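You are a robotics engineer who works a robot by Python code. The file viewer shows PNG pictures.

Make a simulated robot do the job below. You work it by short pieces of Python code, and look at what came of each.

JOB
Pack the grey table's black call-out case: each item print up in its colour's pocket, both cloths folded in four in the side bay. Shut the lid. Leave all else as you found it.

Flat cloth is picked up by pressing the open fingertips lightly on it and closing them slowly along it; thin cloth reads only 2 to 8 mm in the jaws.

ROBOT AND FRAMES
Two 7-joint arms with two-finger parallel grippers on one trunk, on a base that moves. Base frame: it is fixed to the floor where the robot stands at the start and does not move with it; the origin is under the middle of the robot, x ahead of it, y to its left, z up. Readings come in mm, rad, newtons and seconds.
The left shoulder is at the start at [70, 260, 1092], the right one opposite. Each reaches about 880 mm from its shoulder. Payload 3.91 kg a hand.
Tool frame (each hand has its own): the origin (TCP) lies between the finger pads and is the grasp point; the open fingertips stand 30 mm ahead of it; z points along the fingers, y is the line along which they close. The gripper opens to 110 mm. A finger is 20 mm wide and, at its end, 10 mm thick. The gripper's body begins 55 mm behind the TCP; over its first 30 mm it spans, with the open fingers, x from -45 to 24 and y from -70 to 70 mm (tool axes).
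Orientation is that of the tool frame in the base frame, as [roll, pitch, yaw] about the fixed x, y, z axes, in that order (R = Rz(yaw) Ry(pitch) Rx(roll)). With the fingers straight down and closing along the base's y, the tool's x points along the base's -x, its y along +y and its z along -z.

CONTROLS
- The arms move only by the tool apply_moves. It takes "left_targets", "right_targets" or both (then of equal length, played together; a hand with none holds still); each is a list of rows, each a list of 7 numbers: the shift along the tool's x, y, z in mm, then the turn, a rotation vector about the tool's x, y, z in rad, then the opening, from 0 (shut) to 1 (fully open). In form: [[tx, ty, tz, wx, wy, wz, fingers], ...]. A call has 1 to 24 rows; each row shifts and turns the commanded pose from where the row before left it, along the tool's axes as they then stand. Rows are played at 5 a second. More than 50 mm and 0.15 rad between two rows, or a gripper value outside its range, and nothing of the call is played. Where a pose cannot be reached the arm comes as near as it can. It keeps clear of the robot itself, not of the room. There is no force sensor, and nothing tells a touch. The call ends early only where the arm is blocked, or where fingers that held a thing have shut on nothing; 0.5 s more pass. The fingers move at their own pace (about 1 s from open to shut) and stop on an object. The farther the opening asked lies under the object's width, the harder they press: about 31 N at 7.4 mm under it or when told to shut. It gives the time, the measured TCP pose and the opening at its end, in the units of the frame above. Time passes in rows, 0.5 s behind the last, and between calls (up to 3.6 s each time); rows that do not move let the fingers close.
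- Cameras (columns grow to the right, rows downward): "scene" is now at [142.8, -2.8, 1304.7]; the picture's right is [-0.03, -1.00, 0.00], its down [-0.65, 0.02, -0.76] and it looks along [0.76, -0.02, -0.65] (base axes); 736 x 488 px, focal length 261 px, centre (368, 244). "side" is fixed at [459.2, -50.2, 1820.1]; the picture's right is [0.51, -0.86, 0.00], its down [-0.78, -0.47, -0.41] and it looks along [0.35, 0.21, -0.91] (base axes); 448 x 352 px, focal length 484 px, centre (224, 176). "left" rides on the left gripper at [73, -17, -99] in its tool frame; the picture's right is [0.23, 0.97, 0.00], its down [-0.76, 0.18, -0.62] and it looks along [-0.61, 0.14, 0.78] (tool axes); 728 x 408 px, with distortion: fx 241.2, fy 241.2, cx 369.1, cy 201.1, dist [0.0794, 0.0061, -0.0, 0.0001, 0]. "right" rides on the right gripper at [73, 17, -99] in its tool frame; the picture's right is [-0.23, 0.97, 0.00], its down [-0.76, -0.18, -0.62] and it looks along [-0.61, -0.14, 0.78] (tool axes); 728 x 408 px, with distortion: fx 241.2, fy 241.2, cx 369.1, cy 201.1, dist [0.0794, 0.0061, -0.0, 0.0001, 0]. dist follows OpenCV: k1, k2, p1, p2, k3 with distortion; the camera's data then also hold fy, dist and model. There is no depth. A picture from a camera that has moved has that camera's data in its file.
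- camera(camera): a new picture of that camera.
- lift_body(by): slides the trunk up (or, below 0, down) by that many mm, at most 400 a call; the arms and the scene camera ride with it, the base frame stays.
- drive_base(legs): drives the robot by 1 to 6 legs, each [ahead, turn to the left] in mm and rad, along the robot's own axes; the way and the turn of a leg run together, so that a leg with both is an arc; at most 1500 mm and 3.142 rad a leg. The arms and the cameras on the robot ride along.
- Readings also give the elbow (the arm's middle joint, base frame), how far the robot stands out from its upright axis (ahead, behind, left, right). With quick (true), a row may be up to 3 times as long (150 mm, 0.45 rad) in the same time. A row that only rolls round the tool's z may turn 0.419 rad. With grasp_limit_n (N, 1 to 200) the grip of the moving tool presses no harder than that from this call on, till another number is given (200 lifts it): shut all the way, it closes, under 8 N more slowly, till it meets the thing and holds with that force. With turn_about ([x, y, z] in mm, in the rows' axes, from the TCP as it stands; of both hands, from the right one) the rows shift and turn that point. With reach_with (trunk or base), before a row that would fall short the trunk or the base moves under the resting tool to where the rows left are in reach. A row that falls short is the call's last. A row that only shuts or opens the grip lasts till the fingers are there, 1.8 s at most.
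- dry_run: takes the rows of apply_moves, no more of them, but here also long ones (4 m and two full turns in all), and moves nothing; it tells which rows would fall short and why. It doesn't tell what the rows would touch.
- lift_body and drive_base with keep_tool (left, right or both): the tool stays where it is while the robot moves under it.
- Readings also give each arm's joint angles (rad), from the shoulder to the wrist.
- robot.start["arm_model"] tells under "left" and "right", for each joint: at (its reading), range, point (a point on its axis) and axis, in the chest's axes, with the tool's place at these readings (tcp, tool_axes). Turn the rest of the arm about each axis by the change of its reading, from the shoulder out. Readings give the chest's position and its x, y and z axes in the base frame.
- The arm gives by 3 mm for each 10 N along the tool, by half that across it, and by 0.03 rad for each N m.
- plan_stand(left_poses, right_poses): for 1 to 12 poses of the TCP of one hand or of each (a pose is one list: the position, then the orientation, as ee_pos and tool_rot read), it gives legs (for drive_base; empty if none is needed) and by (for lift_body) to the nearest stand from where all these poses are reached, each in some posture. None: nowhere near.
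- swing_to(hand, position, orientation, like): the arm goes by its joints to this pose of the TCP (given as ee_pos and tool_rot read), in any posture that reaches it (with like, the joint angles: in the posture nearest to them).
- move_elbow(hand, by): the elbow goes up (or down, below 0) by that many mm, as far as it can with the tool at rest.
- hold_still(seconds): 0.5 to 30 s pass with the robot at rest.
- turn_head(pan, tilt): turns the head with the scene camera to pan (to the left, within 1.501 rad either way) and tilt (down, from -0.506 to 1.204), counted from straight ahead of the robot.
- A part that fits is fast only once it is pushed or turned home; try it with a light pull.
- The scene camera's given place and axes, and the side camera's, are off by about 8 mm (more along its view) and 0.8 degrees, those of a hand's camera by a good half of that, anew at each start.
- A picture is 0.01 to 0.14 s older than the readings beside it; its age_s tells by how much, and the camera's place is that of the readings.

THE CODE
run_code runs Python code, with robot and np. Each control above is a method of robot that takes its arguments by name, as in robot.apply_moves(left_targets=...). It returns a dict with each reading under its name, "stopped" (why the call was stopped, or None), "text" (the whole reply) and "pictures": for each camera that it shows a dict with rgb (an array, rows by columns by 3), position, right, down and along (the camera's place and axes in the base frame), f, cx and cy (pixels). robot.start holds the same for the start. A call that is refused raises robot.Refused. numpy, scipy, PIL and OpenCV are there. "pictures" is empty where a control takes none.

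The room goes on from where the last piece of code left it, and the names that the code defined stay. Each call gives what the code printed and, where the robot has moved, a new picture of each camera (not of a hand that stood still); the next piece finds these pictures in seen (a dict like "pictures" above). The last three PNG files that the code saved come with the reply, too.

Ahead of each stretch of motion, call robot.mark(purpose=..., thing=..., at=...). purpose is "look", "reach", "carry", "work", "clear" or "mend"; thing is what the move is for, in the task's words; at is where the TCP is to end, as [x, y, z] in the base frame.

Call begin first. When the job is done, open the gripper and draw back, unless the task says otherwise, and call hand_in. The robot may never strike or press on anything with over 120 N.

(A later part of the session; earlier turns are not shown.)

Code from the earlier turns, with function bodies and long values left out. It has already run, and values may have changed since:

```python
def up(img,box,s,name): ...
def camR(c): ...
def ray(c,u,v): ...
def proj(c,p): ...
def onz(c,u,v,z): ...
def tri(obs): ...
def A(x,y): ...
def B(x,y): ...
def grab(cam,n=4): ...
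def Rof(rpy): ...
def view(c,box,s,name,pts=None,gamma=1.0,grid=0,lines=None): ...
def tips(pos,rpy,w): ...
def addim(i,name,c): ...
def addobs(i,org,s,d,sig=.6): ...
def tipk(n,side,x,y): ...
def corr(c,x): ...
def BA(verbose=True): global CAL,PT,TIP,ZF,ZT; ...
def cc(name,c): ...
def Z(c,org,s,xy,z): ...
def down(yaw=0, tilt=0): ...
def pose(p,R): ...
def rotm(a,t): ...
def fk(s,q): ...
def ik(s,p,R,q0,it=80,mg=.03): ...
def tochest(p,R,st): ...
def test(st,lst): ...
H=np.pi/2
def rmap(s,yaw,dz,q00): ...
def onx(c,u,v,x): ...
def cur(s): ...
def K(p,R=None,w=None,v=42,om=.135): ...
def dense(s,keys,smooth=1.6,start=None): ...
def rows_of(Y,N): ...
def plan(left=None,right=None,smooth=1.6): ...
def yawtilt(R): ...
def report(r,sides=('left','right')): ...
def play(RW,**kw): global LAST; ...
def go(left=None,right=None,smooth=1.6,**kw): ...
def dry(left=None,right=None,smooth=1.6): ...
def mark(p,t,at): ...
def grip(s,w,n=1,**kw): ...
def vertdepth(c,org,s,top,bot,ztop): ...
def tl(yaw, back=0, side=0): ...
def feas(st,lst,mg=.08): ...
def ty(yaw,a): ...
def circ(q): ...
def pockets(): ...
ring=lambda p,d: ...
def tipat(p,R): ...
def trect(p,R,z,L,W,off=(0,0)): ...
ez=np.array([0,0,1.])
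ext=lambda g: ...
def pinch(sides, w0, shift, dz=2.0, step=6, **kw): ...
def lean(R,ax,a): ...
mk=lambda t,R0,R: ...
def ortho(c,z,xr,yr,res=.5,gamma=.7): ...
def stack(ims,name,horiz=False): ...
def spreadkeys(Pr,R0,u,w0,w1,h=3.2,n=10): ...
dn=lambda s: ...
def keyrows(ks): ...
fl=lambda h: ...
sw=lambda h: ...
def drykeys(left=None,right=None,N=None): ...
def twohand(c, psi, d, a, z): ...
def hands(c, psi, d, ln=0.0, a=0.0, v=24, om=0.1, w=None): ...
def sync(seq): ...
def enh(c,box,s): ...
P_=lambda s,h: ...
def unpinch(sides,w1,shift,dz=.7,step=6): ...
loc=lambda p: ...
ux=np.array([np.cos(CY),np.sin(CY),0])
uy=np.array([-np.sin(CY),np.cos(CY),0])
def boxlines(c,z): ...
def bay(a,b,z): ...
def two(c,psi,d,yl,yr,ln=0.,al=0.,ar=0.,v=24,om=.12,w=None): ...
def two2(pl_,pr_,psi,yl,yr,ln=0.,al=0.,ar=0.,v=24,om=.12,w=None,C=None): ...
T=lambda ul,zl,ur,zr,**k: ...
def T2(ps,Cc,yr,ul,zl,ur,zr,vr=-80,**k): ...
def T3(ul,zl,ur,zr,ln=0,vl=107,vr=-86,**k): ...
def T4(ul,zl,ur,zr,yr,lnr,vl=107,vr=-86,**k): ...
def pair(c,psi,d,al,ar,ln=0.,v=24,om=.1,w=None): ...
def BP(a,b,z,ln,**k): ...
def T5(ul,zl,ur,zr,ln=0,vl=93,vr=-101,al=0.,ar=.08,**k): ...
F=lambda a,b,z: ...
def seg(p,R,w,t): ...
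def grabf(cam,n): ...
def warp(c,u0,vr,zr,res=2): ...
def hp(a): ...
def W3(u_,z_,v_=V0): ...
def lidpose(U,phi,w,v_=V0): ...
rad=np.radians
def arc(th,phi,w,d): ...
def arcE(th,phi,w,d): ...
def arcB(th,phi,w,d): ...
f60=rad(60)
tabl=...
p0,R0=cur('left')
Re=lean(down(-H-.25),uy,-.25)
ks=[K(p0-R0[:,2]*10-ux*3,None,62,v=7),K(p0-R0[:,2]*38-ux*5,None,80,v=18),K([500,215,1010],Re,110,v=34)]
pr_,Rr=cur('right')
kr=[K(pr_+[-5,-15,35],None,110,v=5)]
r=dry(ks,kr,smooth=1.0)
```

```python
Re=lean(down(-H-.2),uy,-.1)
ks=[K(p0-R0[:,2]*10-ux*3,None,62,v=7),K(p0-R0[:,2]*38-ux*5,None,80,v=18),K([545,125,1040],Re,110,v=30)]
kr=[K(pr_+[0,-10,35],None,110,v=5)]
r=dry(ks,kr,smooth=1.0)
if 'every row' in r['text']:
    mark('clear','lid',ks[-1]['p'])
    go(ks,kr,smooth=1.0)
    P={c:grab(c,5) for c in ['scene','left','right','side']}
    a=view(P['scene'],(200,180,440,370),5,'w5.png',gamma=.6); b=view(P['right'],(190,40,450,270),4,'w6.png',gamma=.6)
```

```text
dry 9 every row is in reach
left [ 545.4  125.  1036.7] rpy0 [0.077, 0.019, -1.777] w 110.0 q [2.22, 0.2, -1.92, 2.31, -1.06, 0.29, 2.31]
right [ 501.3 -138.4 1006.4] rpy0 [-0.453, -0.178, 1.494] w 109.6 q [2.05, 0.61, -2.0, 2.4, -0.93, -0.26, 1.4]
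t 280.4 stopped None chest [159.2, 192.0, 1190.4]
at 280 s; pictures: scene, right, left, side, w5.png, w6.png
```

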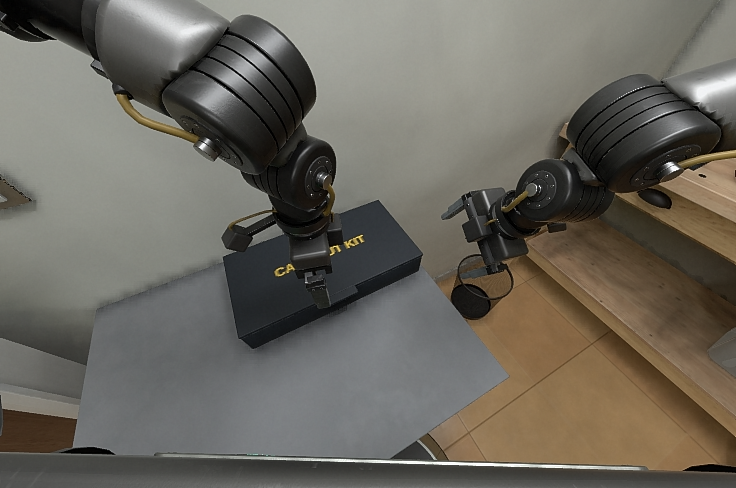

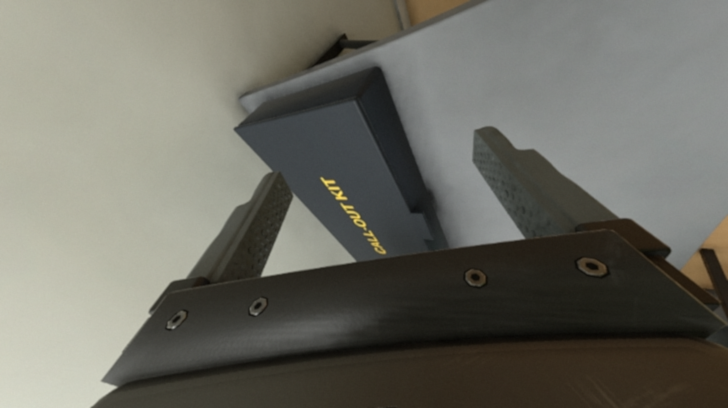

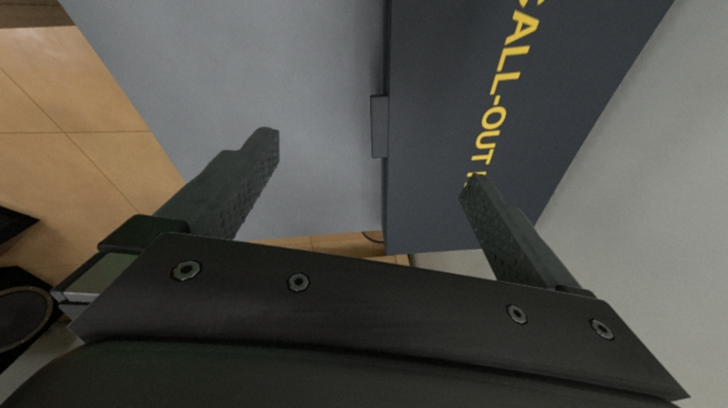

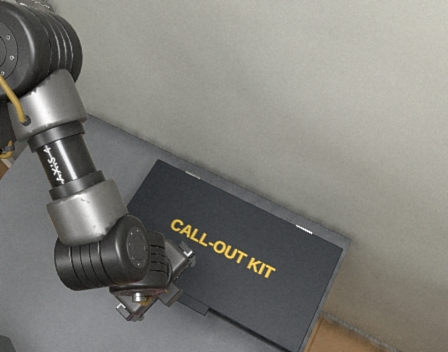

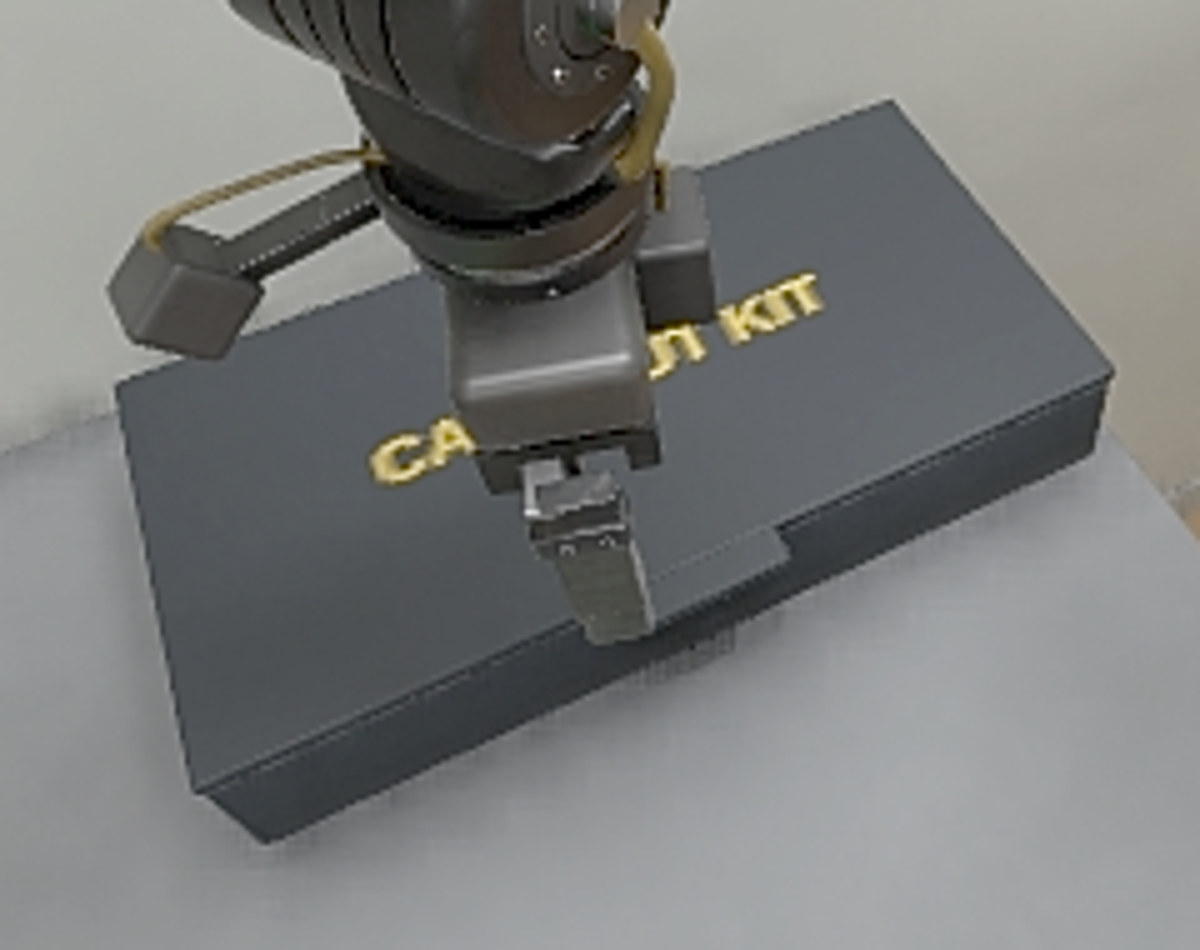

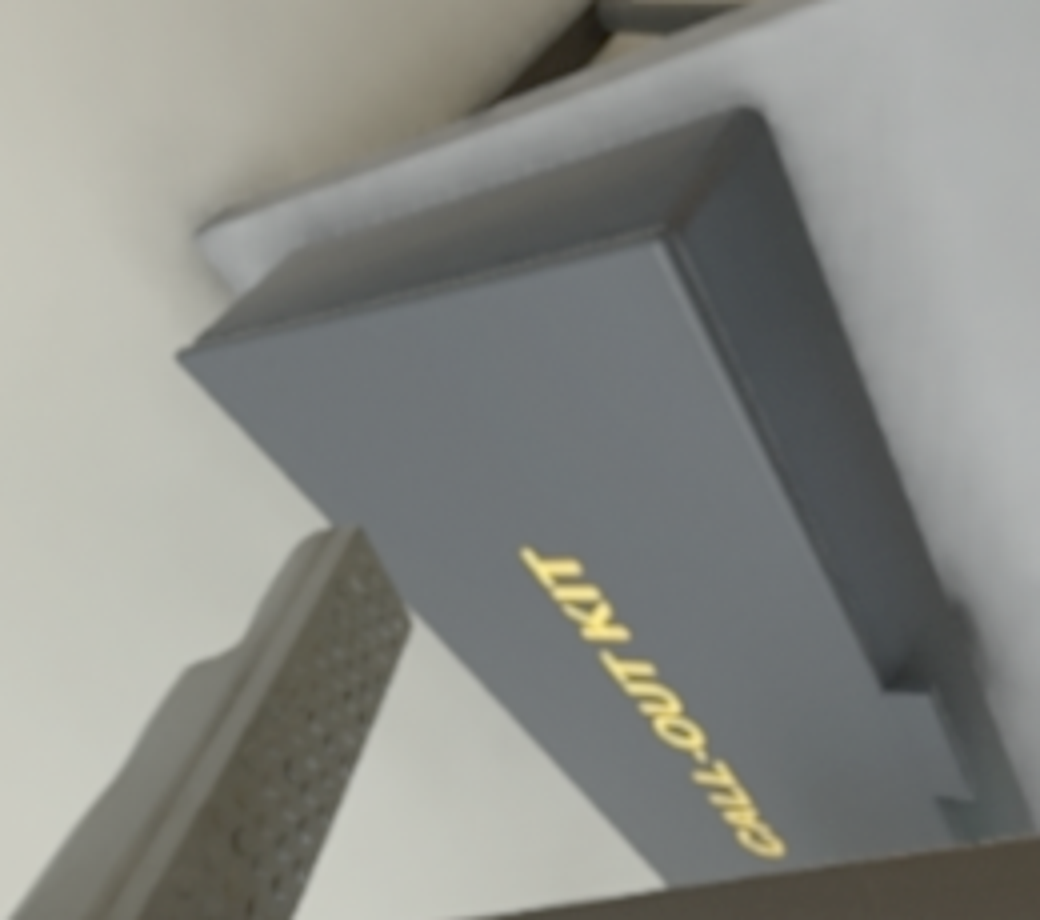

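Request:
hand_in()

```text
Handed in.
```

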